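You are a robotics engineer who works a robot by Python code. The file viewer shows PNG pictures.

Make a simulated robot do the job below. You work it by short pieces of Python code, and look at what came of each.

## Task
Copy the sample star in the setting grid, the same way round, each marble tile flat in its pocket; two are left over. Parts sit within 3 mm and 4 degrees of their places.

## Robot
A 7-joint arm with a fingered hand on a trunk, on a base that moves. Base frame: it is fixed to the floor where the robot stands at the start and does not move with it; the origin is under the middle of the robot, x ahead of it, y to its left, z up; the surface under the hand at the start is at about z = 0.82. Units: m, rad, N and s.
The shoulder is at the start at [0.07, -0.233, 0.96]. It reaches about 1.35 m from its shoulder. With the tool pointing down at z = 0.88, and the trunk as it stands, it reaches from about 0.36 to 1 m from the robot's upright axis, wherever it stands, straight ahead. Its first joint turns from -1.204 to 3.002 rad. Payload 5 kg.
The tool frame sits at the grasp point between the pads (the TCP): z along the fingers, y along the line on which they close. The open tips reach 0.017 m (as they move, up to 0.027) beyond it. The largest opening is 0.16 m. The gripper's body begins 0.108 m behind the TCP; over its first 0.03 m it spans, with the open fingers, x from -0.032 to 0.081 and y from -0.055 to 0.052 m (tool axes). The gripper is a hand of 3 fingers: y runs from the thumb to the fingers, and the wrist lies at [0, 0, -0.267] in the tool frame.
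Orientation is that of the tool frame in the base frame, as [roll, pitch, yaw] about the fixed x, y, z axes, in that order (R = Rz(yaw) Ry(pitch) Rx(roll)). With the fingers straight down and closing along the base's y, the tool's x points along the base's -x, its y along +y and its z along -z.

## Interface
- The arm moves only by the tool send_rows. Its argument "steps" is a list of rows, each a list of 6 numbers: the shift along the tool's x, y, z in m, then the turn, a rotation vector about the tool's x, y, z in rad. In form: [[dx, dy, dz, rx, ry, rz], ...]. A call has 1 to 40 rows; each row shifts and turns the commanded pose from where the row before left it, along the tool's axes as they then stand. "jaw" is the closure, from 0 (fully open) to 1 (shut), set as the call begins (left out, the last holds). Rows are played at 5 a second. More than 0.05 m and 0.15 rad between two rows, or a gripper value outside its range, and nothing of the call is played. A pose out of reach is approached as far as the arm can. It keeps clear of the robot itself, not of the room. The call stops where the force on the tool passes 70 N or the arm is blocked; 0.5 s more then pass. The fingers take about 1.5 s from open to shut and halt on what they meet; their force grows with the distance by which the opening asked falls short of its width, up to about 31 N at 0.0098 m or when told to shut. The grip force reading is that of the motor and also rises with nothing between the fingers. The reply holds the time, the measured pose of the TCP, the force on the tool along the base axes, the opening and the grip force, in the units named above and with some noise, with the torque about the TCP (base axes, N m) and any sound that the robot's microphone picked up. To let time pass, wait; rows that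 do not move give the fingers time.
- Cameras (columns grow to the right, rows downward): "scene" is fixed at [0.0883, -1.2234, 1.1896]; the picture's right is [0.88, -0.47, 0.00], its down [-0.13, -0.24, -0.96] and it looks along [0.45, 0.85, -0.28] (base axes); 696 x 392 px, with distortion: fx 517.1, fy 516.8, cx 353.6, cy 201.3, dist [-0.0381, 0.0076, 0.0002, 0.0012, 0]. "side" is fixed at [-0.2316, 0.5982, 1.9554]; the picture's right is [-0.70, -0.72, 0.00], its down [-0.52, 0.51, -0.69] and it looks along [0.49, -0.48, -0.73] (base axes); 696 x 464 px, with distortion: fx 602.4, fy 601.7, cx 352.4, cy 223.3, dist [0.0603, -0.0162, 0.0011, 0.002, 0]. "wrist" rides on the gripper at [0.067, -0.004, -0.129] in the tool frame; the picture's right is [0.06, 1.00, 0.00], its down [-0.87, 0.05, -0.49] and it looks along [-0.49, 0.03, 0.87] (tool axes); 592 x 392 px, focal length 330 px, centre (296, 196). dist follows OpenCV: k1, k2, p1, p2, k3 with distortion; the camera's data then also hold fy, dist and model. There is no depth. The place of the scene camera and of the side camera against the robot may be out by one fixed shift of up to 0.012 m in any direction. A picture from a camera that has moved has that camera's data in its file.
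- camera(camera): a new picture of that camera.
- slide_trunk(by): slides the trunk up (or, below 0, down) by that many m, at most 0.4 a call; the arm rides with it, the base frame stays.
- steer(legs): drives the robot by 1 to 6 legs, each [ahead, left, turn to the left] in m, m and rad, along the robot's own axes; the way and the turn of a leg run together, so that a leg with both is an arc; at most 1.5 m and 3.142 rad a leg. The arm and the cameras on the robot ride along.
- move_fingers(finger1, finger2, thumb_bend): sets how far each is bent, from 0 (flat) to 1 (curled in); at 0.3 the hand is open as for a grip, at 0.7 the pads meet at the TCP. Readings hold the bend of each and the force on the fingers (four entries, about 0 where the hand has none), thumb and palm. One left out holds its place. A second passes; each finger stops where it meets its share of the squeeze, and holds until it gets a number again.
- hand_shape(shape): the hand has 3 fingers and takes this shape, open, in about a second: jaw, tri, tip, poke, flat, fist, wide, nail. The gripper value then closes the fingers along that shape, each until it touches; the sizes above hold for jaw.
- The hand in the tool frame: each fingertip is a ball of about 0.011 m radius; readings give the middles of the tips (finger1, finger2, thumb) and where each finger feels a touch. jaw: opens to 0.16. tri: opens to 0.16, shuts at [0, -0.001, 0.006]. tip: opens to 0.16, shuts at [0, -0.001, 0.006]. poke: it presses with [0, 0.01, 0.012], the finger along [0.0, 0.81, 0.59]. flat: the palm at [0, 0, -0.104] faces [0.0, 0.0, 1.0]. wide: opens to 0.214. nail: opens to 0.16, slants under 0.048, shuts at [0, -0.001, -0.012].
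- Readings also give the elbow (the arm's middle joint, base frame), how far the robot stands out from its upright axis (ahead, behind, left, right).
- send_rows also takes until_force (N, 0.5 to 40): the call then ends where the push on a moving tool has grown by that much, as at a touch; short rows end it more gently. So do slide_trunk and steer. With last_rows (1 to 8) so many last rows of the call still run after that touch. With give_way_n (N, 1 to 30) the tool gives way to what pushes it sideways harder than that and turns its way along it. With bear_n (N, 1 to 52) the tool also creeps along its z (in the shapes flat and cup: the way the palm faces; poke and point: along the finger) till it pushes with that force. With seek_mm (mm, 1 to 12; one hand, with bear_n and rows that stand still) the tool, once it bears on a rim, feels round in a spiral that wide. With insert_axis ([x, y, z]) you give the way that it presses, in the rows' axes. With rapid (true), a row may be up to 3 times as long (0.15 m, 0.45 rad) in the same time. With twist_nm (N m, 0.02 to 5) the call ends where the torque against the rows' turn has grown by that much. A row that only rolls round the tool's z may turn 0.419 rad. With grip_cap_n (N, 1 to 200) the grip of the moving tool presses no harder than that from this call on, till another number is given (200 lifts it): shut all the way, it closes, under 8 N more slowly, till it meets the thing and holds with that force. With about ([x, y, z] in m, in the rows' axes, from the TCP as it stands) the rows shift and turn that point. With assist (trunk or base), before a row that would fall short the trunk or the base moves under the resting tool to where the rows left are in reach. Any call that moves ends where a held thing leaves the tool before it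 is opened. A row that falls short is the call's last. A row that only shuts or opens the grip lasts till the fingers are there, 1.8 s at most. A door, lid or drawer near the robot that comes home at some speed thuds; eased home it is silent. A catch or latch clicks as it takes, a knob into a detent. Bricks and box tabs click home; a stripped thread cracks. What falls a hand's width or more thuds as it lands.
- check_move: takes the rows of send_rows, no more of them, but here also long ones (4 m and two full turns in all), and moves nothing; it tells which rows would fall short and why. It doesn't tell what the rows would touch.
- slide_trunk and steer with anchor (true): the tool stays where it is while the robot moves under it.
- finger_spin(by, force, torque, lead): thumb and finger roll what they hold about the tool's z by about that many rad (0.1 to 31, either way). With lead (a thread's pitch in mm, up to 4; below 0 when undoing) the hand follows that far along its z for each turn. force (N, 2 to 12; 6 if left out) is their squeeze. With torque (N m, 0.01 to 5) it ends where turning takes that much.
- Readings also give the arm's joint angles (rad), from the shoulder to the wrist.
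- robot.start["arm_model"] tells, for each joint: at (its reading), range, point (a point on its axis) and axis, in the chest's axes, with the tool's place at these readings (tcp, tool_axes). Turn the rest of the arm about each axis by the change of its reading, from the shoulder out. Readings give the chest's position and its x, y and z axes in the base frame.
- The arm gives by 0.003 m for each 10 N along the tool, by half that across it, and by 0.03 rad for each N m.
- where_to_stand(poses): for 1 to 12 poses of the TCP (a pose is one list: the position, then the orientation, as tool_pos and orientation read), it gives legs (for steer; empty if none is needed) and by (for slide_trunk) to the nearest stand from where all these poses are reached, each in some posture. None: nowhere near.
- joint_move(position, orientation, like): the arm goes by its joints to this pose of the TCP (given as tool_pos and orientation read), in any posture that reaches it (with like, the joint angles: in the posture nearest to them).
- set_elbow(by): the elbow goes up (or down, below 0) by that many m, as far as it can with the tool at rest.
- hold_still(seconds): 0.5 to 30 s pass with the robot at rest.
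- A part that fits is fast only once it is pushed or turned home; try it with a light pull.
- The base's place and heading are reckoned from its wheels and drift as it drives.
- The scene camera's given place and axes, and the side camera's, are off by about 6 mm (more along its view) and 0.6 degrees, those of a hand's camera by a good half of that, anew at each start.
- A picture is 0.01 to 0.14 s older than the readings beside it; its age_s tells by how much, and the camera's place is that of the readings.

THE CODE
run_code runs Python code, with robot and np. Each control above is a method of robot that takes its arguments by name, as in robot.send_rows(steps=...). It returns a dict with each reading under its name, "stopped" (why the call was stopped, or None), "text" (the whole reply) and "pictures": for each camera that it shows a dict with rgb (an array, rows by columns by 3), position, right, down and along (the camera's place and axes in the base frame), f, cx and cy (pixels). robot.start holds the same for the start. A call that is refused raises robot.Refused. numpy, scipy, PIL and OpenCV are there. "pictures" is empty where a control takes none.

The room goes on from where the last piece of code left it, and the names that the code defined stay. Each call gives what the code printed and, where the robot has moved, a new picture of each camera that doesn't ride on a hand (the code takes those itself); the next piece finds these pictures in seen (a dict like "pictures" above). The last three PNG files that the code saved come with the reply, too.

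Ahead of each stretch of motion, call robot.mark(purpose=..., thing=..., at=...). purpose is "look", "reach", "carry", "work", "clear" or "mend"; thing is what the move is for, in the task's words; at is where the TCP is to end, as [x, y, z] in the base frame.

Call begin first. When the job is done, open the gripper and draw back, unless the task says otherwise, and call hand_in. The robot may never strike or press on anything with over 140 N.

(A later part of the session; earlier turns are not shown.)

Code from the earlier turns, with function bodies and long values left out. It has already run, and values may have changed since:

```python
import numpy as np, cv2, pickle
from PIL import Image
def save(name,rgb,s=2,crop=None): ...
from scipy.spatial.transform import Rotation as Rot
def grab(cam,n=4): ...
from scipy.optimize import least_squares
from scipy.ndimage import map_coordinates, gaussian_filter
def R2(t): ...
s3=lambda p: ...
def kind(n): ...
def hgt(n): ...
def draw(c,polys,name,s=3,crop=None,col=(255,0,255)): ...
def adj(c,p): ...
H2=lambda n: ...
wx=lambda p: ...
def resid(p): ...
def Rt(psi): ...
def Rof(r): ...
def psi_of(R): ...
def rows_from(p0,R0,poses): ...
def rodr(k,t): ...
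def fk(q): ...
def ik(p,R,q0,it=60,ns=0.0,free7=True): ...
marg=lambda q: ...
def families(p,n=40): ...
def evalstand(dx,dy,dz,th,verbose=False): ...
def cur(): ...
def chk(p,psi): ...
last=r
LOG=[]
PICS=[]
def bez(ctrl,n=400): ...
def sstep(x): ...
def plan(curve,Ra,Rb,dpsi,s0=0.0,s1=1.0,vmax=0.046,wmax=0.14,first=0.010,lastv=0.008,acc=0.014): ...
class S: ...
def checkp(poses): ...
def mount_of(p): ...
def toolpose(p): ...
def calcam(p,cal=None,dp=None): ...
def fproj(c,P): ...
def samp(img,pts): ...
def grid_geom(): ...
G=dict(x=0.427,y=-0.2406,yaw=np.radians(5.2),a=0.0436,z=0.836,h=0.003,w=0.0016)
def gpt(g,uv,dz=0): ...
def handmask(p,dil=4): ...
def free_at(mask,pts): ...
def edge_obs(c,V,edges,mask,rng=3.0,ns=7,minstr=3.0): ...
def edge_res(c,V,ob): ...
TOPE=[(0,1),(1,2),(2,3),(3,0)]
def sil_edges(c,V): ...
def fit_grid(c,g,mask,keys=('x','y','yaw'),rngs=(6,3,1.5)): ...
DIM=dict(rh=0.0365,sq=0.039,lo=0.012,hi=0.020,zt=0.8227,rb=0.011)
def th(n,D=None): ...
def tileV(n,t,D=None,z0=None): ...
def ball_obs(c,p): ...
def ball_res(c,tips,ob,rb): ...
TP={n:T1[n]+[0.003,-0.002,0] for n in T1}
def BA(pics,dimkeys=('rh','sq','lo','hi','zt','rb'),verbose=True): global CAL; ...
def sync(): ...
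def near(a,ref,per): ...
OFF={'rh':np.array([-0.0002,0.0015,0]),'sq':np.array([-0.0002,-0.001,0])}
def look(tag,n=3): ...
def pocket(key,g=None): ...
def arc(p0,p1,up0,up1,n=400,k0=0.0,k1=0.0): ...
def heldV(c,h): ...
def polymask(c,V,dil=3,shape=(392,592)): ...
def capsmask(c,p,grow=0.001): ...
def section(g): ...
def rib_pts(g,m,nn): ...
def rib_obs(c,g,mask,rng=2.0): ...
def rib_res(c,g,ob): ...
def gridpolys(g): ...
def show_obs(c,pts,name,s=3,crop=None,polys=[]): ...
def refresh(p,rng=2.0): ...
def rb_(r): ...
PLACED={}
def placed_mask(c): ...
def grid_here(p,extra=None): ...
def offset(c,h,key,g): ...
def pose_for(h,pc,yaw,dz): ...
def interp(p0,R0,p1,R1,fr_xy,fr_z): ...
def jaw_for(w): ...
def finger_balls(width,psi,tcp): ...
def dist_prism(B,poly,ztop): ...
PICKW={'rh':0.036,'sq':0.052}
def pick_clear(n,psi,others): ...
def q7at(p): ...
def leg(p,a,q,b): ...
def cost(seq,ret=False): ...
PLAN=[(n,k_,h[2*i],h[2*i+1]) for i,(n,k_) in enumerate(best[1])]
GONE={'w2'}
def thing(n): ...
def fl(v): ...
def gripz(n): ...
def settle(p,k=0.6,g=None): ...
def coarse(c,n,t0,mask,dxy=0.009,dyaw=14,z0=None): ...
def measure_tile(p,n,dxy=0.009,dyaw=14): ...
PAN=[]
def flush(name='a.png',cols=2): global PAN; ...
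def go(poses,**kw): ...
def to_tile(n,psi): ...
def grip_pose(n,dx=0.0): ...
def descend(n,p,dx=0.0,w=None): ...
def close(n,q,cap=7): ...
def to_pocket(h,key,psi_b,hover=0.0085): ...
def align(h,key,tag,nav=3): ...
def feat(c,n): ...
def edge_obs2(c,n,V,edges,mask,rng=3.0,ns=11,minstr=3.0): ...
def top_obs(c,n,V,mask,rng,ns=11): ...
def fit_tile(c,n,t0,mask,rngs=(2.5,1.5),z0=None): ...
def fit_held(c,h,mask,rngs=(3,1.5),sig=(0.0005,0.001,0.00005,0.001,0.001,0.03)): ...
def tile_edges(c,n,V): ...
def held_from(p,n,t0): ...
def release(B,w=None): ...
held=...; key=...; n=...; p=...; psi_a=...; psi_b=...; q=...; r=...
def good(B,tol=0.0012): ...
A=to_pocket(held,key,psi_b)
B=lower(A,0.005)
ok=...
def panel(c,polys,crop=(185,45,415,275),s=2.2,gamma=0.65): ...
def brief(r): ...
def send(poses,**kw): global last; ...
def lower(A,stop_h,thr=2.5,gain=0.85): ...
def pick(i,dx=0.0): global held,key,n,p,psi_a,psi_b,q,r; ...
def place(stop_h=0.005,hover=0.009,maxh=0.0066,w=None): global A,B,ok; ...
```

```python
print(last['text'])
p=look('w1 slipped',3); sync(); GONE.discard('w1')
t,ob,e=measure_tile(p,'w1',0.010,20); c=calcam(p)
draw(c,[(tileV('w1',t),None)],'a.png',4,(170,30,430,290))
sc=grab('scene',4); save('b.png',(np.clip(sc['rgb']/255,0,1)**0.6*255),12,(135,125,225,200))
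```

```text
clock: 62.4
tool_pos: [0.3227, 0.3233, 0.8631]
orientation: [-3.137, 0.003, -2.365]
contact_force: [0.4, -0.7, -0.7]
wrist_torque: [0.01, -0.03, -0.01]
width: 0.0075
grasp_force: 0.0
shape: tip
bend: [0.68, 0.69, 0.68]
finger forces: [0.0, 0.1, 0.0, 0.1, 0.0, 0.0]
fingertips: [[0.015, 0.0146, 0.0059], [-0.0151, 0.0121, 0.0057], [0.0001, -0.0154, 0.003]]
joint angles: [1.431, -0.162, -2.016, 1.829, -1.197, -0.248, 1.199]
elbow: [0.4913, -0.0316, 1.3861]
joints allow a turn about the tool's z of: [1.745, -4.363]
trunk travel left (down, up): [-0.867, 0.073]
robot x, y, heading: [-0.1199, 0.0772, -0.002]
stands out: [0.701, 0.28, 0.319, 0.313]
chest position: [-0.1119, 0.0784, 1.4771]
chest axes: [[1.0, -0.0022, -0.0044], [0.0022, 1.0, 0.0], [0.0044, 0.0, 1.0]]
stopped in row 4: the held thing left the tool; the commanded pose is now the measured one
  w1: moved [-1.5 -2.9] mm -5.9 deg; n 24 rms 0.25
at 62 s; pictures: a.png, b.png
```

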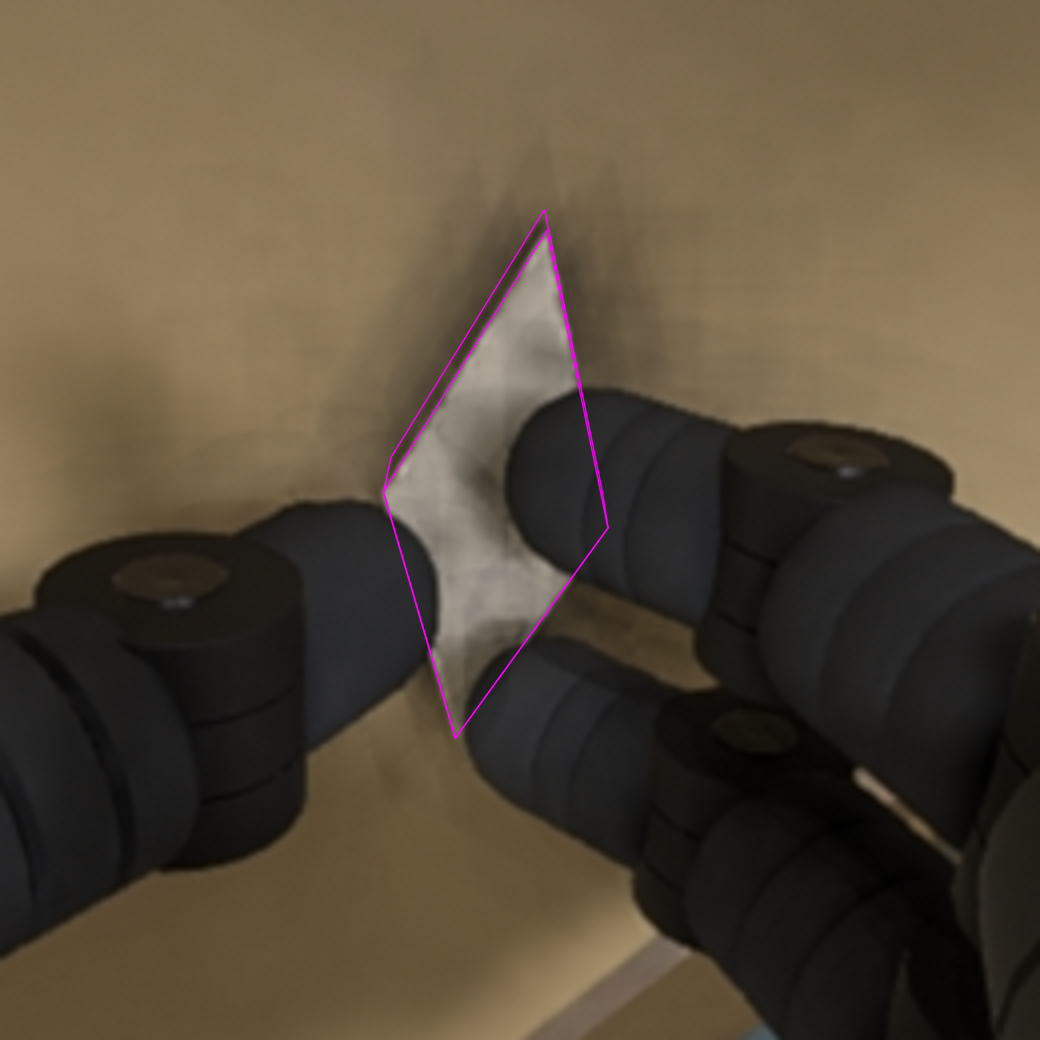

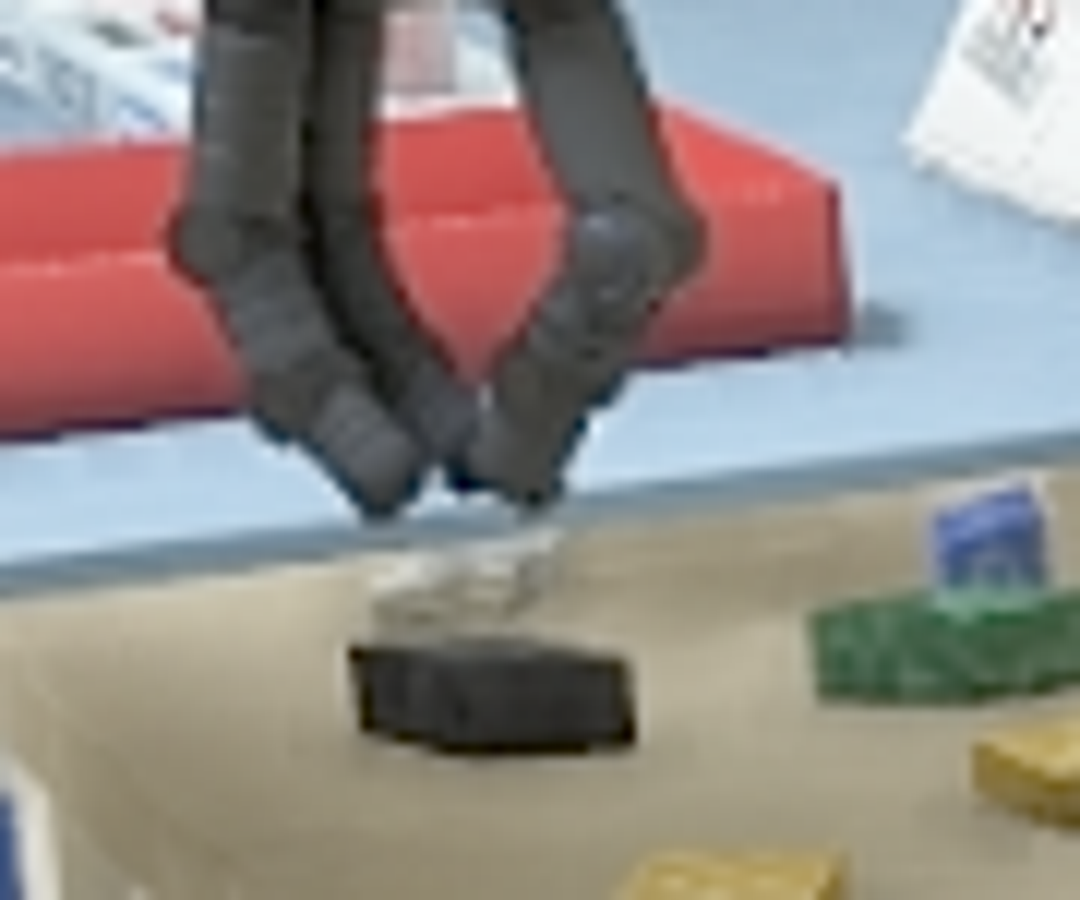

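```python
OFF['rh']=np.array([-0.0011,0.0013,0]); OFF['sq']=np.array([-0.0006,-0.0008,0])
def gripz(n): return 0.8390 if th(n)<0.015 else 0.8463
MARK=['reach']
def descend(n,p,dx=0.0,w=None):
    settle(p,0.5); gp,psi=grip_pose(n,dx); jw=jaw_for(w or PICKW[kind(n)])
    robot.mark(purpose=MARK[0],thing=thing(n),at=fl(gp))
    if th(n)>0.015:
        r=send(interp(S.p,S.R,gp,Rt(psi),[0.45,0.85,1,1,1],[0.15,0.42,0.7,0.9,1]),jaw=jw)
    else:
        H=S.p[2]-gp[2]; hs=[H-0.004,H-0.009]+[x for x in(0.014,0.009,0.005) if x<H-0.011]+[0.0025,0.001,-0.0002,-0.0014,-0.0026,-0.0038]
        r=send(interp(S.p,S.R,gp,Rt(psi),[0.45,0.85]+[1]*(len(hs)-2),[1-x/H for x in hs]),jaw=jw,until_force=2.2)
        if r['stopped']: S.p[2]=r['tool_pos'][2]-0.0005
    S.psi=psi
    q=look(n+' low',2)
    t,ob,e=measure_tile(q,n,0.003,4); c=calcam(q)
    rel=c['tR'].T@(np.r_[t[:2],DIM['zt']]-c['tp']); print('  tile in tool mm',(rel*1000).round(1),'yaw',round(np.degrees(near(t[2]-psi_of(c['tR']),0,np.pi/2)),1))
    q['tile']=t; q['rel']=rel; q['dx']=dx; PAN.append(panel(c,[(tileV(n,t),None)])); return q,rel
def close(n,q,cap=None):
    settle(q,0.4); low=th(n)<0.015; cap=cap or (6 if n[0]=='w' else 7)
    d=q['rel']-OFF[kind(n)]-[q['dx'],0,0]; d=np.array([d[0] if abs(d[0])>0.0005 else 0,0.7*d[1] if abs(d[1])>0.001 else 0,0.0009 if low else 0])
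    p1=S.p+S.R@d
    poses=[(p1,S.R)]*(7 if np.abs(d).max()>0 else 1)
    r=send(poses,jaw=1.0,grip_cap_n=cap); print('   ff',r['finger forces'],'touch',r.get('touch'),'mean F',r.get('mean force'),'tips z',[t_[2] for t_ in r['fingertips']])
    p=look(n+' grip',2); c=calcam(p); mk=capsmask(c,p,0.0005)
    t0=coarse(c,n,q['tile'].copy(),mk,0.003,6); t,ob,e=fit_tile(c,n,t0,mk,rngs=(2.5,1.5))
    h=dict(n=n,pos=c['tR'].T@(np.r_[t[:2],DIM['zt']]-c['tp']),R=c['tR'].T@Rot.from_euler('z',t[2]).as_matrix())
    h['yaw']=np.degrees(near(t[2]-psi_of(c['tR']),0,np.pi/2))
    print('  held mm',(h['pos']*1000).round(1),'yaw',round(h['yaw'],1),'n',len(ob),'rms',round(e,2))
    PAN.append(panel(c,[(heldV(c,h),None)])); GONE.add(n); p['tile']=t; return h,r
TP['w1']=t; MARK[0]='mend'
try:
    q,rel=descend('w1',p)
    assert abs(rel[0]+0.001)<0.003 and abs(rel[1]-0.0013)<0.003
    held,r=close('w1',q)
finally: flush(cols=3); MARK[0]='reach'
```

```text
t65.0 pos [0.323  0.3219 0.8386] psi 38.4 F [-0.8, -0.8, -1.1] w 0.0368 gf 0.0 qm 0.24 q7 1.272 stop stopped in row 10: the force on the tool chan
  w1: moved [-0.3  0.9] mm 0.1 deg; n 44 rms 0.19
  tile in tool mm [ 0.2  1.7 18.1] yaw 0.2
t66.4 pos [0.321  0.3186 0.8381] psi 38.4 F [1.0, -0.4, 2.6] w 0.0207 gf 6.0 qm 0.24 q7 1.276 stop 
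   ff [1.8, 2.6, 0.0, 0.0, 6.7, 0.0] touch [[0.0118, 0.0107, 0.0058], [-0.0119, 0.0134, 0.0068], [-0.0012, -0.0163, 0.0107]] mean F [0.18, 0.39, 2.47] tips z [0.0057, 0.006, 0.0049]
  held mm [-2.4  1.1 18.5] yaw 0.4 n 33 rms 0.32
at 66 s; pictures: scene, side, a.png
```

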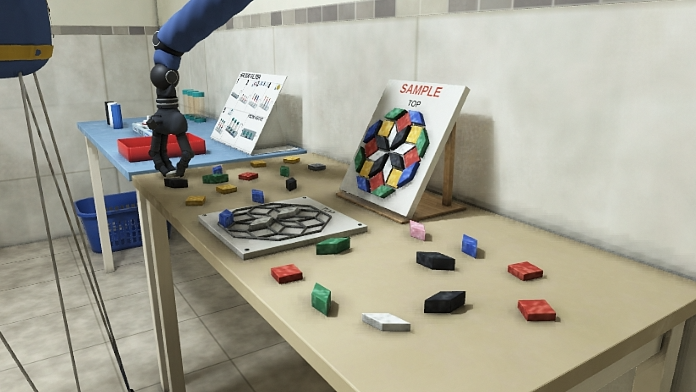

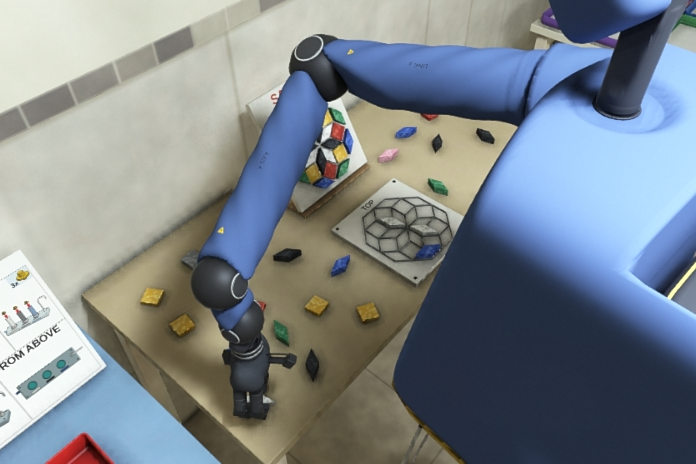

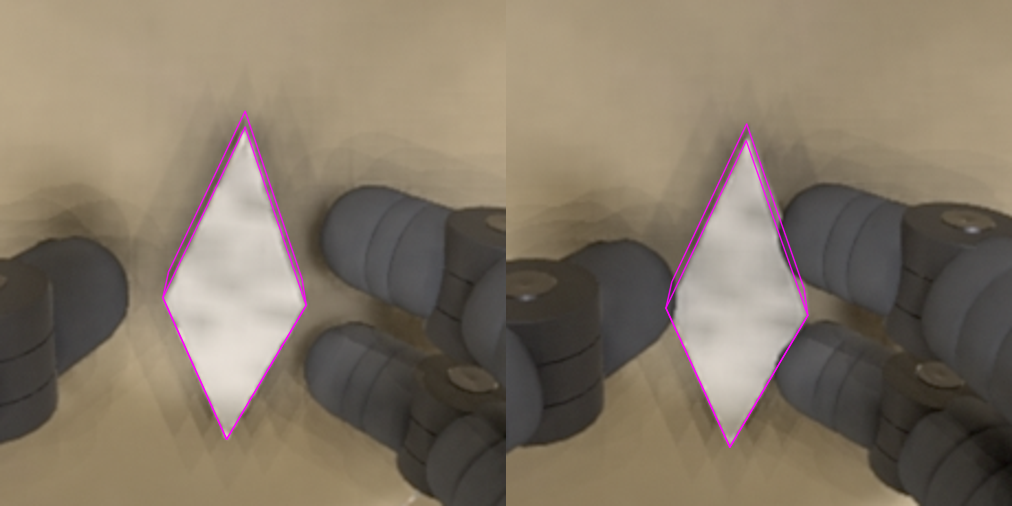

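```python
try: place()
finally: flush(cols=3)
```

```text
t71.2 pos [ 0.4113 -0.2085  0.8618] psi 117.0 F [-0.1, 1.1, -0.5] w 0.0203 gf 6.1 qm 0.38 q7 -0.871 stop 
   ff [1.6, 2.9, 0.1, 0.1, 4.4, 0.1] touch [[0.0121, 0.0112, 0.0058], [-0.0119, 0.0128, 0.0056], [-0.0019, -0.0118, 0.0065]] 18 rows
   cmd-cam [ 1.3 -0.4 -1.6]
  in hand shift [ 0.77 -0.19] turn 1.14 n 30 med 0.33
  grid here: d mm/mrad [-0.39  2.22  1.25  0.76] n 66 med 0.22
  to go: xy [0.29 2.41] (pocket axes [ 2.   -1.38]) height 9.8 turn -0.80 tilt [0.   0.28]
t72.9 pos [ 0.4126 -0.2066  0.8582] psi 116.6 F [-0.1, -0.8, 1.0] w 0.0203 gf 5.8 qm 0.38 q7 -0.867 stop stopped in row 6: the force on the tool chang
   ff [1.8, 2.9, 0.0, 0.0, 6.1, 0.0]
   cmd-cam [ 1.4 -0.3  0.8]
  in hand shift [0.19 0.19] turn 0.3 n 33 med 0.35
  grid here: d mm/mrad [-1.85  2.52 -0.41 -0.23] n 68 med 0.21
  to go: xy [-1.17  1.  ] (pocket axes [1.43 0.56]) height 5.8 turn -0.61 tilt [-0.05  0.11]
  worst side off mm 1.39
t73.9 pos [ 0.413  -0.2064  0.8579] psi 116.6 F [0.3, 0.0, -0.4] w 0.0289 gf 0.0 qm 0.38 q7 -0.866 stop 
   ff [0.0, 0.0, 0.0, 0.0, 0.0, 0.1] []
  grid here: d mm/mrad [-1.89  2.54 -0.09 -0.13] n 64 med 0.2
  SEATED? w1 in ('in', 2): off [0.16 0.22] mm, -0.56 deg, n 43 rms 0.37
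   cmd-true [-0.9  2.   1. ]
at 74 s; pictures: scene, side, a.png
```

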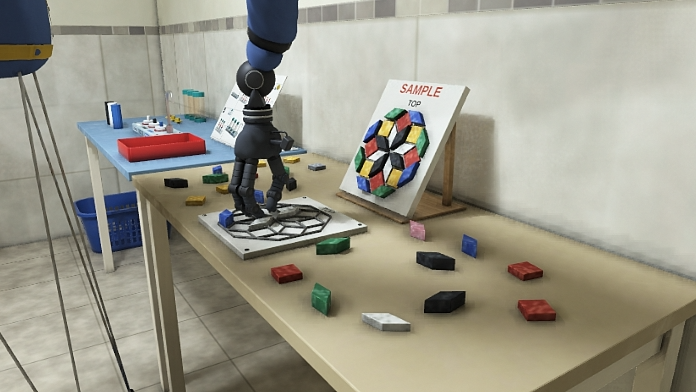

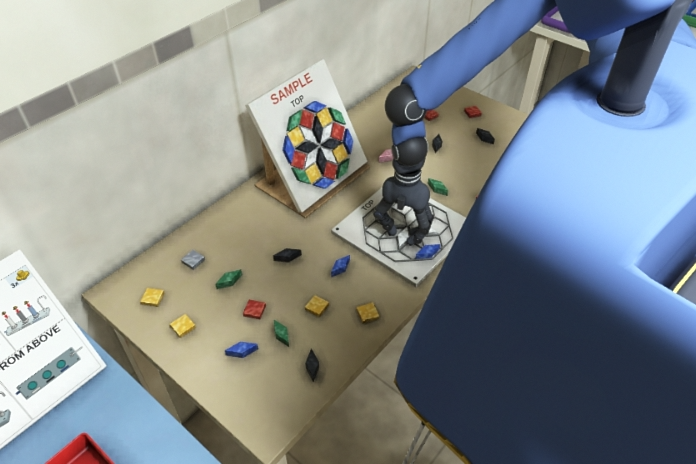

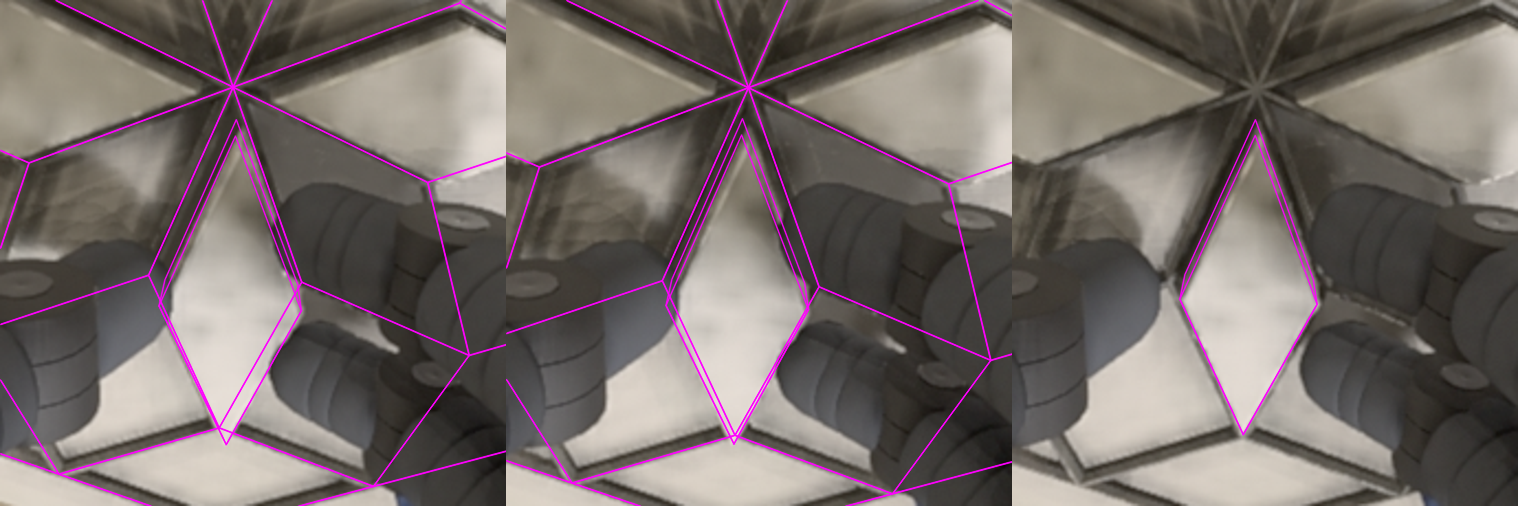

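```python
SEAT={('in',0):np.array([-0.0008,0.0003,0]),('out',3):np.array([-0.00134,0.00024,0.004]),('in',4):np.array([0.00087,-0.0002,0.007]),('in',2):np.array([0.00016,0.0002,-0.01])}
def seatV(key,g,n=None):
    pc,pa=pocket(key,g); s_=SEAT.get(key,np.zeros(3)); xy=pc[:2]+R2(pa)@s_[:2]
    return tileV(n or PLACED[key],[xy[0],xy[1],pa+s_[2]],z0=g['z'])
def colmap(c,ch):
    s_=c['rgb']+10; r_,g_,b_=np.moveaxis(s_/s_.sum(2,keepdims=True),2,0)
    if ch=='w': return np.sqrt(c['rgb'].mean(2)*255)
    if ch=='k': return -np.sqrt(c['rgb'].mean(2)*255)
    return 500*{'r':r_-g_,'y':(r_+g_)/2-b_-0.6*np.abs(r_-g_-0.08),'g':g_-np.maximum(r_,b_),'b':b_-r_}[ch]
def land_obs(c,g,base,rng,keys):
    out=[];maps={}
    Vs={k_:seatV(k_,g) for k_ in keys}; pm={k_:polymask(c,V,1) for k_,V in Vs.items()}; nad=c['position'][:2]
    for k_,V in Vs.items():
        ch=PLACED[k_][0]
        if ch=='k' or ((V-c['position'])@c['along']).min()<0.04: continue
        if ch not in maps: maps[ch]=colmap(c,ch)[...,None].astype(np.float32)
        m=base.copy()
        for k2 in Vs:
            if k2!=k_ and th(PLACED[k2])>th(PLACED[k_])+0.003: m|=pm[k2]
        q=fproj(c,V); ctr=q[:4].mean(0)
        for i,j in sil_edges(c,V):
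            if i>3 or j>3: continue
            d=q[j]-q[i]; L=np.linalg.norm(d)
            if L<12: continue
            d/=L; nn=np.array([-d[1],d[0]]); nn*=np.sign((q[i]-ctr)@nn); s=np.arange(-rng-1,rng+1.01,0.25)
            for t in(0.2,0.35,0.5,0.65,0.8):
                qq=fproj(c,V[i]+t*(V[j]-V[i]))[0]; pts=qq+s[None,:,None]*nn+np.linspace(-2,2,5)[:,None,None]*d
                if not free_at(m,pts[2]).all(): continue
                pr=samp(maps[ch],pts)[...,0].mean(0); gr=gaussian_filter(pr[:-4]-pr[4:],1.0); ss=s[2:-2]; k=int(np.argmax(gr))
                if k in(0,len(gr)-1) or gr[k]<10: continue
                den=gr[k-1]-2*gr[k]+gr[k+1]; x=ss[k]+(0.125*(gr[k-1]-gr[k+1])/den if den<0 else 0)
                P=V[i]+t*(V[j]-V[i]); uv=R2(-g['yaw'])@(P[:2]-[g['x'],g['y']])/g['a']
                out.append(np.r_[uv,P[2]-g['z'],qq+x*nn,nn])
    return np.array(out).reshape(-1,7)
def land_res(c,g,L):
    if not len(L): return np.zeros(0)
    P=gpt(g,L[:,:2]); P[:,2]+=L[:,2]; return ((fproj(c,P)-L[:,3:5])*L[:,5:7]).sum(1)
def grid_here(p,extra=None,use=(1,1),skip=None,quiet=False):
    c=calcam(p); base=capsmask(c,p)
    if not any(n_[0]=='k' for n_ in PLACED.values()) or True: hm=handmask(p,2)
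    if extra is not None: base=base|extra
    g=dict(G); keys=('x','y','yaw','z'); x0=np.array([G[k] for k in keys]); x=x0.copy()
    lk=[k_ for k_ in p.setdefault('placed',list(PLACED)) if k_!=skip]
    for rg in(6,4,2.5,2):
        mk=base|hm
        for k_ in p['placed']: mk=mk|polymask(c,seatV(k_,g),2)
        ob=np.array(rib_obs(c,g,mk,min(rg,5))) if use[0] else []
        L=land_obs(c,g,base,rg,lk) if use[1] else []
        def f(x):
            g_={**g,**dict(zip(keys,x))}; sg=0.4 if rg<3 else 1.3
            return np.r_[rb_(rib_res(c,g_,ob)/sg),rb_(land_res(c,g_,L)/(sg*1.6)),(x-x0)/[0.0015,0.0015,0.002,0.0006]]
        s=least_squares(f,x,x_scale=0.001); x=s.x; g.update(zip(keys,x))
    p['rob']=ob; p['mask']=mk; r1=rib_res(c,g,ob); r2=land_res(c,g,L); md=lambda r:round(float(np.median(np.abs(r))),2) if len(r) else None
    if not quiet: print('  grid d',((x-x0)*1000).round(2),'ribs',len(ob),md(r1),'tiles',len(L),md(r2))
    return g
for p_ in PICS:
    if p_['tag'] in('w1 released','w3 released'):
        p_['placed']=list(PLACED)[:4 if p_['tag'][:2]=='w1' else 3]
        grid_here(p_,use=(1,0)); grid_here(p_,use=(0,1)); grid_here(p_)
def top_obs(c,n,V,mask,rng,ns=11,nearw=9):
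    sil={frozenset(e) for e in sil_edges(c,V)}; q=fproj(c,V); ctr=q[:4].mean(0); out=[]
    for o in edge_obs2(c,n,V,TOPE,mask,rng,ns,2.5):
        i,j,t,px,nn,st_=o
        if frozenset((i,j)) not in sil:
            sg=np.sign((px-ctr)@nn); px=px+sg*nn*0.25; st_=min(st_,nearw)
        out.append((i,j,t,px,nn,st_))
    return out
def fit_held(c,h,mask,rngs=(2.5,1.5),sig=(0.0004,0.0007,0.00005,0.001,0.001,0.012)):
    ctr=np.array([0,0,th(h['n'])])
    def mk(x):
        R=h['R']@Rot.from_rotvec(x[3:]).as_matrix(); return dict(h,R=R,pos=h['pos']+x[:3]+h['R']@ctr-R@ctr)
    x=np.zeros(6)
    for rg in rngs:
        ob=top_obs(c,h['n'],heldV(c,mk(x)),mask,rg,nearw=6)
        s=least_squares(lambda x:np.r_[rb_(edge_res(c,heldV(c,mk(x)),ob)/(0.6 if rg<2 else 1.0)),x/sig],x,x_scale=0.001); x=s.x
    return mk(x),x,ob,edge_res(c,heldV(c,mk(x)),ob)
for tag in('w1 over','w1 down'):
    p_=[z for z in PICS if z['tag']==tag][-1]; c=calcam(p_); h2,x,ob,rr=fit_held(c,held,capsmask(c,p_,0.0007)); print((x*1000).round(2),len(ob))
    PAN.append(panel(c,[(heldV(c,h2),None)],crop=(245,75,345,255),s=5))
p_=[z for z in PICS if z['tag']=='w1 grip'][-1]; c=calcam(p_); PAN.append(panel(c,[(heldV(c,held),None)],crop=(245,75,345,255),s=5))
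flush(cols=3)
```

```text
grid d [-1.47 -0.72  0.36  0.34] ribs 144 0.15 tiles 0 None
  grid d [-2.09 -1.25 -0.89  0.93] ribs 0 None tiles 24 0.4
  grid d [-1.49 -0.72  0.23  0.38] ribs 144 0.16 tiles 20 0.49
  grid d [-1.89  2.53  0.02 -0.13] ribs 65 0.21 tiles 0 None
  grid d [-1.78  2.14 -5.28  0.39] ribs 0 None tiles 39 0.54
  grid d [-1.88  2.48 -1.07 -0.11] ribs 65 0.23 tiles 34 0.58
[ 0.18  0.34  0.    0.    0.02 -4.61] 27
[0.23 0.44 0.01 0.01 0.04 2.31] 31
at 74 s; pictures: a.png
```

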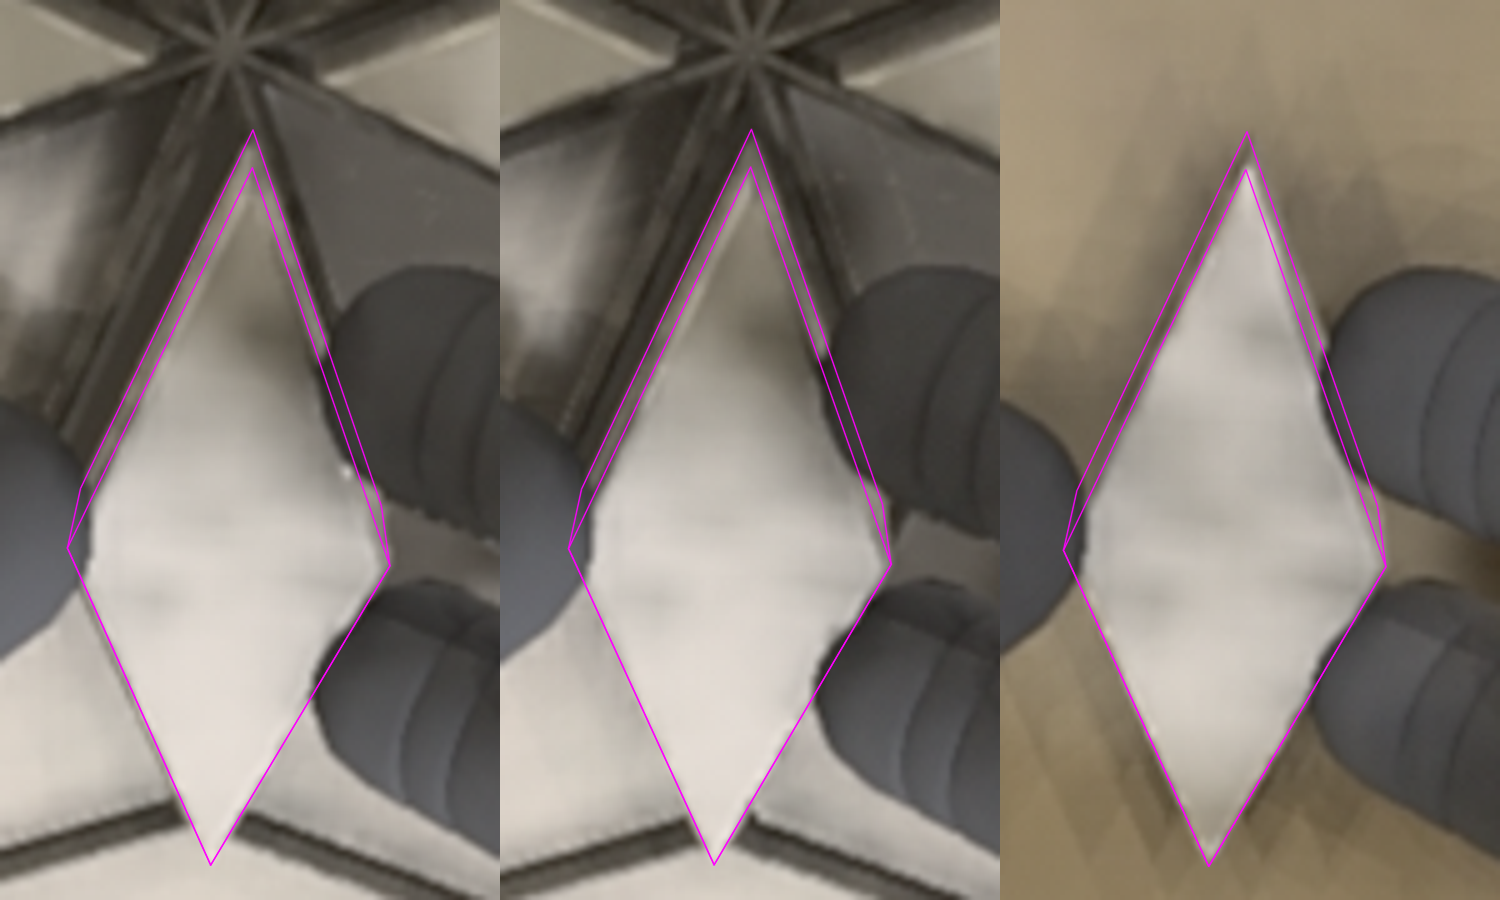

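```python
EH=[(np.radians(73),np.array([-0.14,2.67])/1000),(np.radians(28),np.array([-3.29,-0.61])/1000),(np.radians(117),np.array([0.1,2.4])/1000)]
def ffwd(psi):
    Am=np.vstack([np.c_[np.eye(2),Rt(p_)[:2,:2]] for p_,e_ in EH]); y=np.concatenate([e_ for p_,e_ in EH])
    k=np.linalg.solve(Am.T@Am+0.5*np.eye(4),Am.T@y); return np.r_[np.c_[np.eye(2),Rt(psi)[:2,:2]]@k,0]
def pinned(p,z):
    """picture with the tool's height set to a better-known value"""
    d=dict(p); d['position']=p['position']+[0,0,z-toolpose(p)[0][2]]; return d
def zbest(n,p):
    if th(n)<0.015: return DIM['zt']+0.0193
    return np.mean([toolpose(p)[0][2],p['r']['tool_pos'][2]-0.0005,S.p[2]])
def descend(n,p,dx=0.0,w=None):
    settle(p,0.5); gp,psi=grip_pose(n,dx); jw=jaw_for(w or PICKW[kind(n)])
    robot.mark(purpose=MARK[0],thing=thing(n),at=fl(gp))
    if th(n)>0.015:
        r=send(interp(S.p,S.R,gp,Rt(psi),[0.45,0.85,1,1,1],[0.15,0.42,0.7,0.9,1]),jaw=jw)
    else:
        H=S.p[2]-gp[2]; hs=[H-0.004,H-0.009]+[x for x in(0.014,0.009,0.005) if x<H-0.011]+[0.0025,0.001,-0.0002,-0.0014,-0.0026,-0.0038,-0.005]
        r=send(interp(S.p,S.R,gp,Rt(psi),[0.45,0.85]+[1]*(len(hs)-2),[1-x/H for x in hs]),jaw=jw,until_force=2.2)
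        if r['stopped']: S.p[2]=r['tool_pos'][2]-0.0005
        assert r['stopped'] and r['tool_pos'][2]<0.8412,'no touch at the table height'
    S.psi=psi
    q=look(n+' low',2); qq=pinned(q,zbest(n,q))
    t,ob,e=measure_tile(qq,n,0.003,4); c=calcam(qq)
    rel=c['tR'].T@(np.r_[t[:2],DIM['zt']]-c['tp']); print('  tile in tool mm',(rel*1000).round(1),'yaw',round(np.degrees(near(t[2]-psi_of(c['tR']),0,np.pi/2)),1))
    q['tile']=t; q['rel']=rel; q['dx']=dx; PAN.append(panel(c,[(tileV(n,t),None)])); return q,rel
def close(n,q,cap=None):
    settle(q,0.4); low=th(n)<0.015; cap=cap or (6 if n[0]=='w' else 7)
    d=q['rel']-OFF[kind(n)]-[q['dx'],0,0]; d=np.array([0.6*d[0] if abs(d[0])>0.0007 else 0,0.6*d[1] if abs(d[1])>0.0012 else 0,0.0009 if low else 0])
    if not low and abs(q['rel'][2]+DIM['zt']-gripz(n))>0.0008: d[2]=0.7*(q['rel'][2]+DIM['zt']-gripz(n))
    p1=S.p+S.R@d
    poses=[(p1,S.R)]*(7 if np.abs(d).max()>0 else 1)
    r=send(poses,jaw=1.0,grip_cap_n=cap); print('   ff',r['finger forces'],'touch',r.get('touch'),'mean F',r.get('mean force'))
    p=look(n+' grip',2); c=calcam(pinned(p,zbest(n,p))); mk=capsmask(c,p,0.0005)
    t0=coarse(c,n,q['tile'].copy(),mk,0.004,6); t,ob,e=fit_tile(c,n,t0,mk,rngs=(2.5,1.5))
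    h=dict(n=n,pos=c['tR'].T@(np.r_[t[:2],DIM['zt']]-c['tp']),R=c['tR'].T@Rot.from_euler('z',t[2]).as_matrix())
    h['yaw']=np.degrees(near(t[2]-psi_of(c['tR']),0,np.pi/2))
    print('  held mm',(h['pos']*1000).round(1),'yaw',round(h['yaw'],1),'n',len(ob),'rms',round(e,2))
    PAN.append(panel(c,[(heldV(c,h),None)])); GONE.add(n); p['tile']=t; return h,r
def to_pocket(h,key,psi_b,hover=0.009):
    n=h['n']; pc,pa=pocket(key); per=np.pi if kind(n)=='rh' else np.pi/2
    Rw=Rt(psi_b)@h['R']; yaw=near(pa,np.arctan2(Rw[1,0],Rw[0,0]),per)
    psi=psi_b+yaw-np.arctan2(Rw[1,0],Rw[0,0]); R1=Rt(psi); ff=ffwd(psi); tgt=pc+[0,0,hover]-R1@h['pos']
    top=0.832+0.021+0.022+h['pos'][2]
    poses=plan(arc(S.p,tgt+ff,top,top+0.004,k0=0.35,k1=0.45),S.R,R1,psi-S.psi,0.08,0.88,first=0.004,lastv=0.003,acc=0.010)
    robot.mark(purpose='carry',thing=thing(n),at=fl(tgt-[0,0,hover-0.004]))
    r=go(poses); S.psi=psi; print('   ff',r['finger forces'],len(poses),'rows; fed',(ff*1000).round(1))
    assert not r['stopped'],r['stopped']
    S.p=S.p-ff
    A=align(h,key,n+' over'); EH.append((psi,A['e'][:2]+ff[:2])); return A
def align(h,key,tag,nav=3):
    p=look(tag,nav); c=calcam(p)
    h2,x,ob,rr=fit_held(c,h,capsmask(c,p,0.0007)); print('  in hand shift',(x[:2]*1000).round(2),'turn',round(np.degrees(x[5]),2),'n',len(ob),'med',np.median(np.abs(rr)).round(2))
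    g=grid_here(p,polymask(c,heldV(c,h2))); pc,yaw,e,da=offset(c,h2,key,g)
    PAN.append(panel(c,[(heldV(c,h2),None)]+gridpolys(g)))
    p['g']=g; return dict(p=p,h=h2,h0=h,g=g,pc=pc,yaw=yaw,e=e,da=da,x=x,nob=len(ob),key=key)
def release(B,w=None):
    n=B['h']['n']; key=B['key']; w=w or (0.029 if kind(n)=='rh' else last['width']+0.009)
    robot.mark(purpose='clear',thing=thing(n),at=fl(S.p))
    r=send([(S.p,S.R)],jaw=jaw_for(w)); print('   ff',r['finger forces'])
    PLACED[key]=n
    p=look(n+' released',2); c=calcam(p); g=grid_here(p,skip=key); pc,pa=pocket(key,g); t0=np.r_[pc[:2],pa]
    mk=capsmask(c,p,0.0007); t1=coarse(c,n,t0,mk,0.0035,4,z0=g['z']); t,ob,e=fit_tile(c,n,t1,mk,z0=g['z'])
    d=R2(-pa)@(t[:2]-pc[:2]); print(f'  SEATED? {n} in {key}: off {(d*1000).round(2)} mm, {np.degrees(t[2]-pa):.2f} deg, n {len(ob)} rms {e:.2f}')
    SEAT[key]=np.r_[d,t[2]-pa]*0.8; p['g']=g
    PAN.append(panel(c,[(tileV(n,t0,z0=g['z']),None)]))
    settle(p,0.6)
    return (abs(d[0])<(0.003 if kind(n)=='rh' else 0.0017)) and abs(d[1])<0.0017 and abs(np.degrees(t[2]-pa))<3
try:
    pick(3); assert abs(held['yaw'])<1.8,'twisted'; place()
finally: flush(cols=3)
```

```text
== w4 ('in', 6)
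t77.5 pos [ 0.4217 -0.695   0.8666] psi 136.8 F [-0.5, -0.5, 0.3] w 0.0293 gf 0.1 qm 0.41 q7 -2.234 stop 
   cmd-cam [ 2.8 -1.5  1.3] 15 rows
  w4: moved [-0.6  5. ] mm -8.4 deg; n 44 rms 0.13
t80.0 pos [ 0.4248 -0.6926  0.8391] psi 128.9 F [0.8, 0.6, -0.3] w 0.037 gf 0.0 qm 0.48 q7 -2.098 stop stopped in row 10: the force on the tool chan
  w4: moved [-0.4  0.7] mm -0.1 deg; n 44 rms 0.25
  tile in tool mm [-2.8  1.8 19.3] yaw -0.5
t81.5 pos [ 0.4244 -0.6924  0.8373] psi 128.9 F [1.7, -0.3, 2.5] w 0.0211 gf 5.9 qm 0.48 q7 -2.096 stop 
   ff [2.1, 3.9, 0.0, 0.0, 5.7, 0.0] touch [[0.0124, 0.0111, 0.0071], [-0.0122, 0.0144, 0.01], [-0.0008, -0.0145, 0.0082]] mean F [-0.14, -0.3, 2.42]
  held mm [-2.   0.5 19.3] yaw 0.4 n 34 rms 0.29
t85.6 pos [ 0.45   -0.2802  0.861 ] psi 117.5 F [-0.4, 0.0, -0.7] w 0.0204 gf 5.7 qm 0.37 q7 -1.089 stop 
   ff [2.0, 2.5, 0.0, 0.0, 4.4, 0.1] 15 rows; fed [-0.3  2.   0. ]
  in hand shift [-0.01  0.24] turn 0.39 n 34 med 0.21
  grid d [-0.95  1.69  0.46 -0.14] ribs 100 0.08 tiles 20 0.61
  to go: xy [-0.24  0.96] (pocket axes [-0.96  0.23]) height 8.2 turn -0.48 tilt [0.01 0.01]
t87.2 pos [ 0.4497 -0.2795  0.8578] psi 116.9 F [-0.8, -0.9, 0.6] w 0.0204 gf 5.9 qm 0.37 q7 -1.082 stop stopped in row 5: the force on the tool chang
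   ff [1.9, 2.5, 0.0, 0.1, 4.9, 0.1]
  in hand shift [0.16 0.06] turn 0.05 n 34 med 0.27
  grid d [-0.6   2.04  1.09  0.62] ribs 107 0.08 tiles 17 0.58
  to go: xy [0.32 0.27] (pocket axes [-0.09  0.41]) height 4.8 turn -0.07 tilt [ 0.11 -0.08]
  worst side off mm 0.45
t88.2 pos [ 0.4495 -0.2794  0.8577] psi 117.0 F [-0.3, 0.4, 0.5] w 0.0285 gf 0.0 qm 0.37 q7 -1.084 stop 
   ff [0.1, 0.0, 0.0, 0.0, 0.5, 0.1]
  grid d [-0.56  1.99  1.27  0.57] ribs 109 0.09 tiles 18 0.54
  SEATED? w4 in ('in', 6): off [-0.26  0.34] mm, -0.73 deg, n 44 rms 0.31
at 88 s; pictures: scene, side, a.png
```

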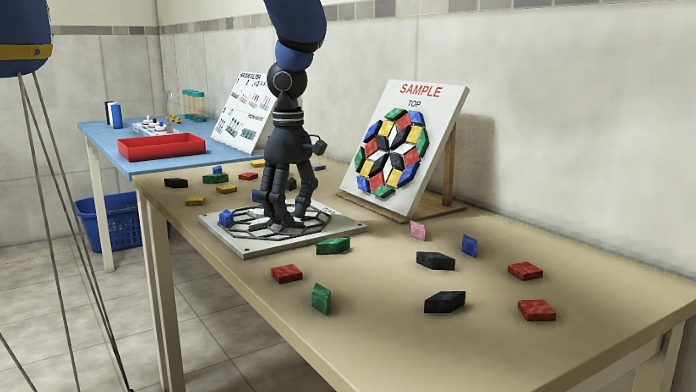

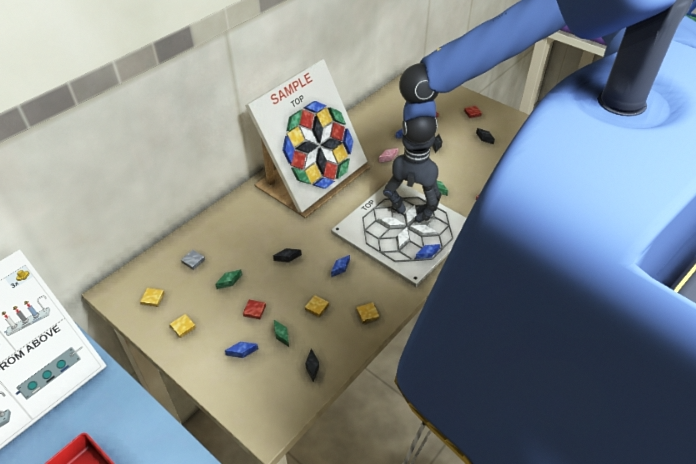

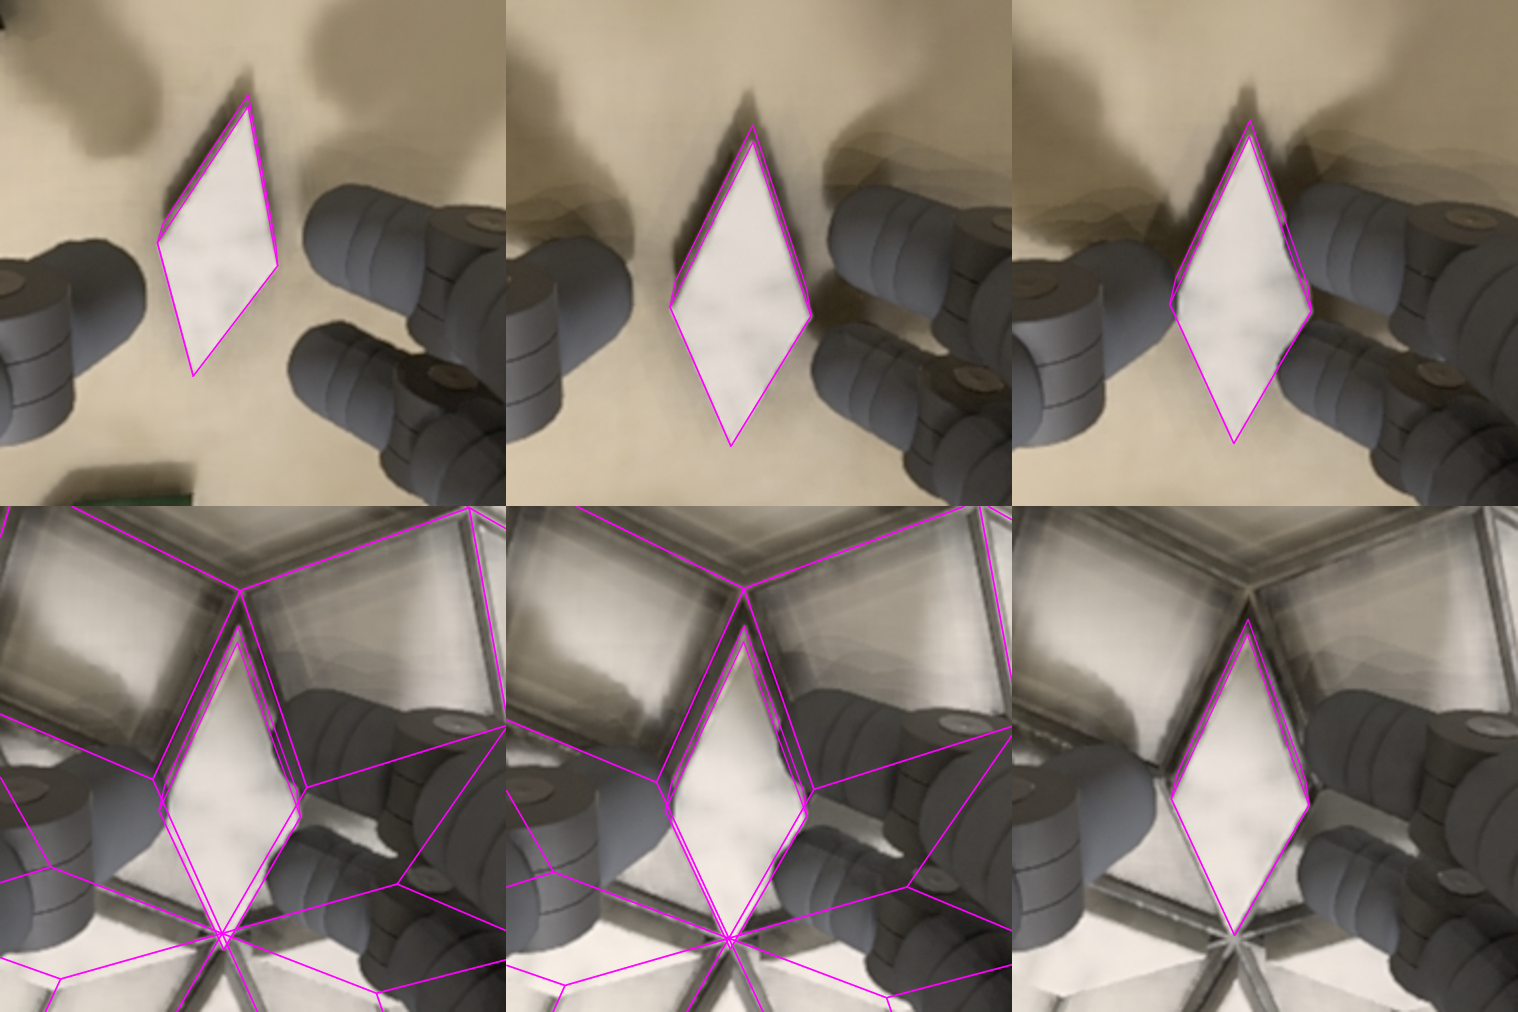

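```python
def to_pocket(h,key,psi_b,hover=0.009):
    n=h['n']; pc,pa=pocket(key); per=np.pi if kind(n)=='rh' else np.pi/2
    Rw=Rt(psi_b)@h['R']; yaw=near(pa,np.arctan2(Rw[1,0],Rw[0,0]),per)
    psi=psi_b+yaw-np.arctan2(Rw[1,0],Rw[0,0]); R1=Rt(psi); ff=ffwd(psi); tgt=pc+[0,0,hover]-R1@h['pos']
    top=0.832+0.021+0.022+h['pos'][2]
    poses=plan(arc(S.p,tgt+ff,top,top+0.004,k0=0.35,k1=0.45),S.R,R1,psi-S.psi,0.08,0.88,first=0.004,lastv=0.003,acc=0.010)
    robot.mark(purpose='carry',thing=thing(n),at=fl(tgt-[0,0,hover-0.004]))
    r=go(poses); S.psi=psi; print('   ff',r['finger forces'],len(poses),'rows; fed',(ff*1000).round(1))
    assert not r['stopped'],r['stopped']
    A=align(h,key,n+' over'); EH.append((psi,A['e'][:2]+ff[:2])); return A
def tip_pts(width,psi,tcp):
    B=list(finger_balls(width,psi,tcp))
    for x,sg,z,back in[(0.015,1,0.0065,0.001),(-0.015,1,0.0065,0.001),(0,-1,0.005,0.004)]:
        y=sg*(width/2+0.011)-0.001
        for dx_ in(-0.006,0,0.006):
            for s_ in(0,0.004,0.008,0.012): B.append(np.r_[tcp+Rt(psi)@np.array([x+dx_,y+sg*(back+s_*(1 if sg>0 else 0.6)),0.0185-s_]),0.001])
    return np.array(B)
done=dict(PLACED); DX={}
for i,(n_,k_,pa_,pb_) in enumerate(PLAN):
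    if k_ in done: continue
    pc,pa=pocket(k_); low=th(n_)<0.015; out=[]
    if low:
        for dx_ in(-0.003,-0.0015,0,0.0015,0.003):
            tcp=pc+[0,0,0.0042+0.0193]-Rt(pb_)@np.array([dx_,-0.0008,0]); B=tip_pts(0.044,pb_,tcp)
            out.append(min((round(dist_prism(B,seatV(k2,G,n2)[:4,:2],G['z']+th(n2))*1000,1),k2) for k2,n2 in done.items()))
        print(i,n_,k_,out)
    done[k_]=n_
try: pick(4)
finally: flush(cols=3)
```

```text
4 r3 ('sq', 6) [(np.float64(7.8), ('in', 4)), (np.float64(6.7), ('in', 6)), (np.float64(5.7), ('in', 6)), (np.float64(4.7), ('in', 6)), (np.float64(3.7), ('in', 6))]
5 r4 ('sq', 4) [(np.float64(7.3), ('in', 4)), (np.float64(7.9), ('in', 4)), (np.float64(8.7), ('in', 4)), (np.float64(9.5), ('in', 4)), (np.float64(9.0), ('out', 3))]
6 y3 ('sq', 1) [(np.float64(2.8), ('in', 0)), (np.float64(3.8), ('in', 0)), (np.float64(4.8), ('in', 0)), (np.float64(5.8), ('in', 0)), (np.float64(6.9), ('in', 0))]
7 y1 ('sq', 7) [(np.float64(3.1), ('in', 6)), (np.float64(4.1), ('in', 6)), (np.float64(5.1), ('in', 6)), (np.float64(6.1), ('in', 6)), (np.float64(7.2), ('in', 6))]
8 r2 ('sq', 0) [(np.float64(1.4), ('sq', 7)), (np.float64(0.5), ('sq', 7)), (np.float64(-0.2), ('sq', 7)), (np.float64(-0.2), ('sq', 7)), (np.float64(-1.0), ('sq', 7))]
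9 y2 ('sq', 3) [(np.float64(-1.0), ('sq', 4)), (np.float64(-0.2), ('sq', 4)), (np.float64(-0.1), ('sq', 4)), (np.float64(0.6), ('sq', 4)), (np.float64(1.6), ('sq', 4))]
10 r1 ('sq', 2) [(np.float64(1.4), ('sq', 1)), (np.float64(0.5), ('sq', 1)), (np.float64(-0.2), ('sq', 1)), (np.float64(-0.2), ('sq', 1)), (np.float64(-1.0), ('sq', 1))]
11 y4 ('sq', 5) [(np.float64(-1.0), ('sq', 6)), (np.float64(-0.2), ('sq', 6)), (np.float64(-0.1), ('sq', 6)), (np.float64(0.6), ('sq', 6)), (np.float64(1.6), ('sq', 6))]
== r3 ('sq', 6)
t92.4 pos [ 0.6244 -0.7655  0.8676] psi 65.0 F [0.0, -0.8, 1.7] w 0.0289 gf 0.1 qm 0.38 q7 -1.203 stop 
   cmd-cam [ 2.5 -1.4 -0.2] 16 rows
  r3: moved [-0.2 -0.2] mm -1.6 deg; n 37 rms 0.40
t95.2 pos [ 0.6264 -0.7664  0.8396] psi 63.6 F [0.4, 0.9, 0.5] w 0.0532 gf 0.1 qm 0.41 q7 -1.189 stop stopped in row 11: the force on the tool chan
  r3: moved [-0.8  0.6] mm 0.7 deg; n 44 rms 0.52
  tile in tool mm [-1.  -0.3 19.3] yaw 0.5
t97.2 pos [ 0.6287 -0.7672  0.8388] psi 63.6 F [0.7, 0.6, 2.9] w 0.0359 gf 6.5 qm 0.41 q7 -1.19 stop 
   ff [4.2, 3.4, 0.0, 0.0, 6.7, 0.0] touch [[0.014, 0.0227, 0.0113], [-0.0168, 0.0205, 0.0088], [-0.0012, -0.0216, 0.0076]] mean F [-0.26, -0.26, 2.81]
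  held mm [-0.4 -1.5 19.3] yaw 0.0 n 34 rms 0.44
at 97 s; pictures: scene, side, a.png
```

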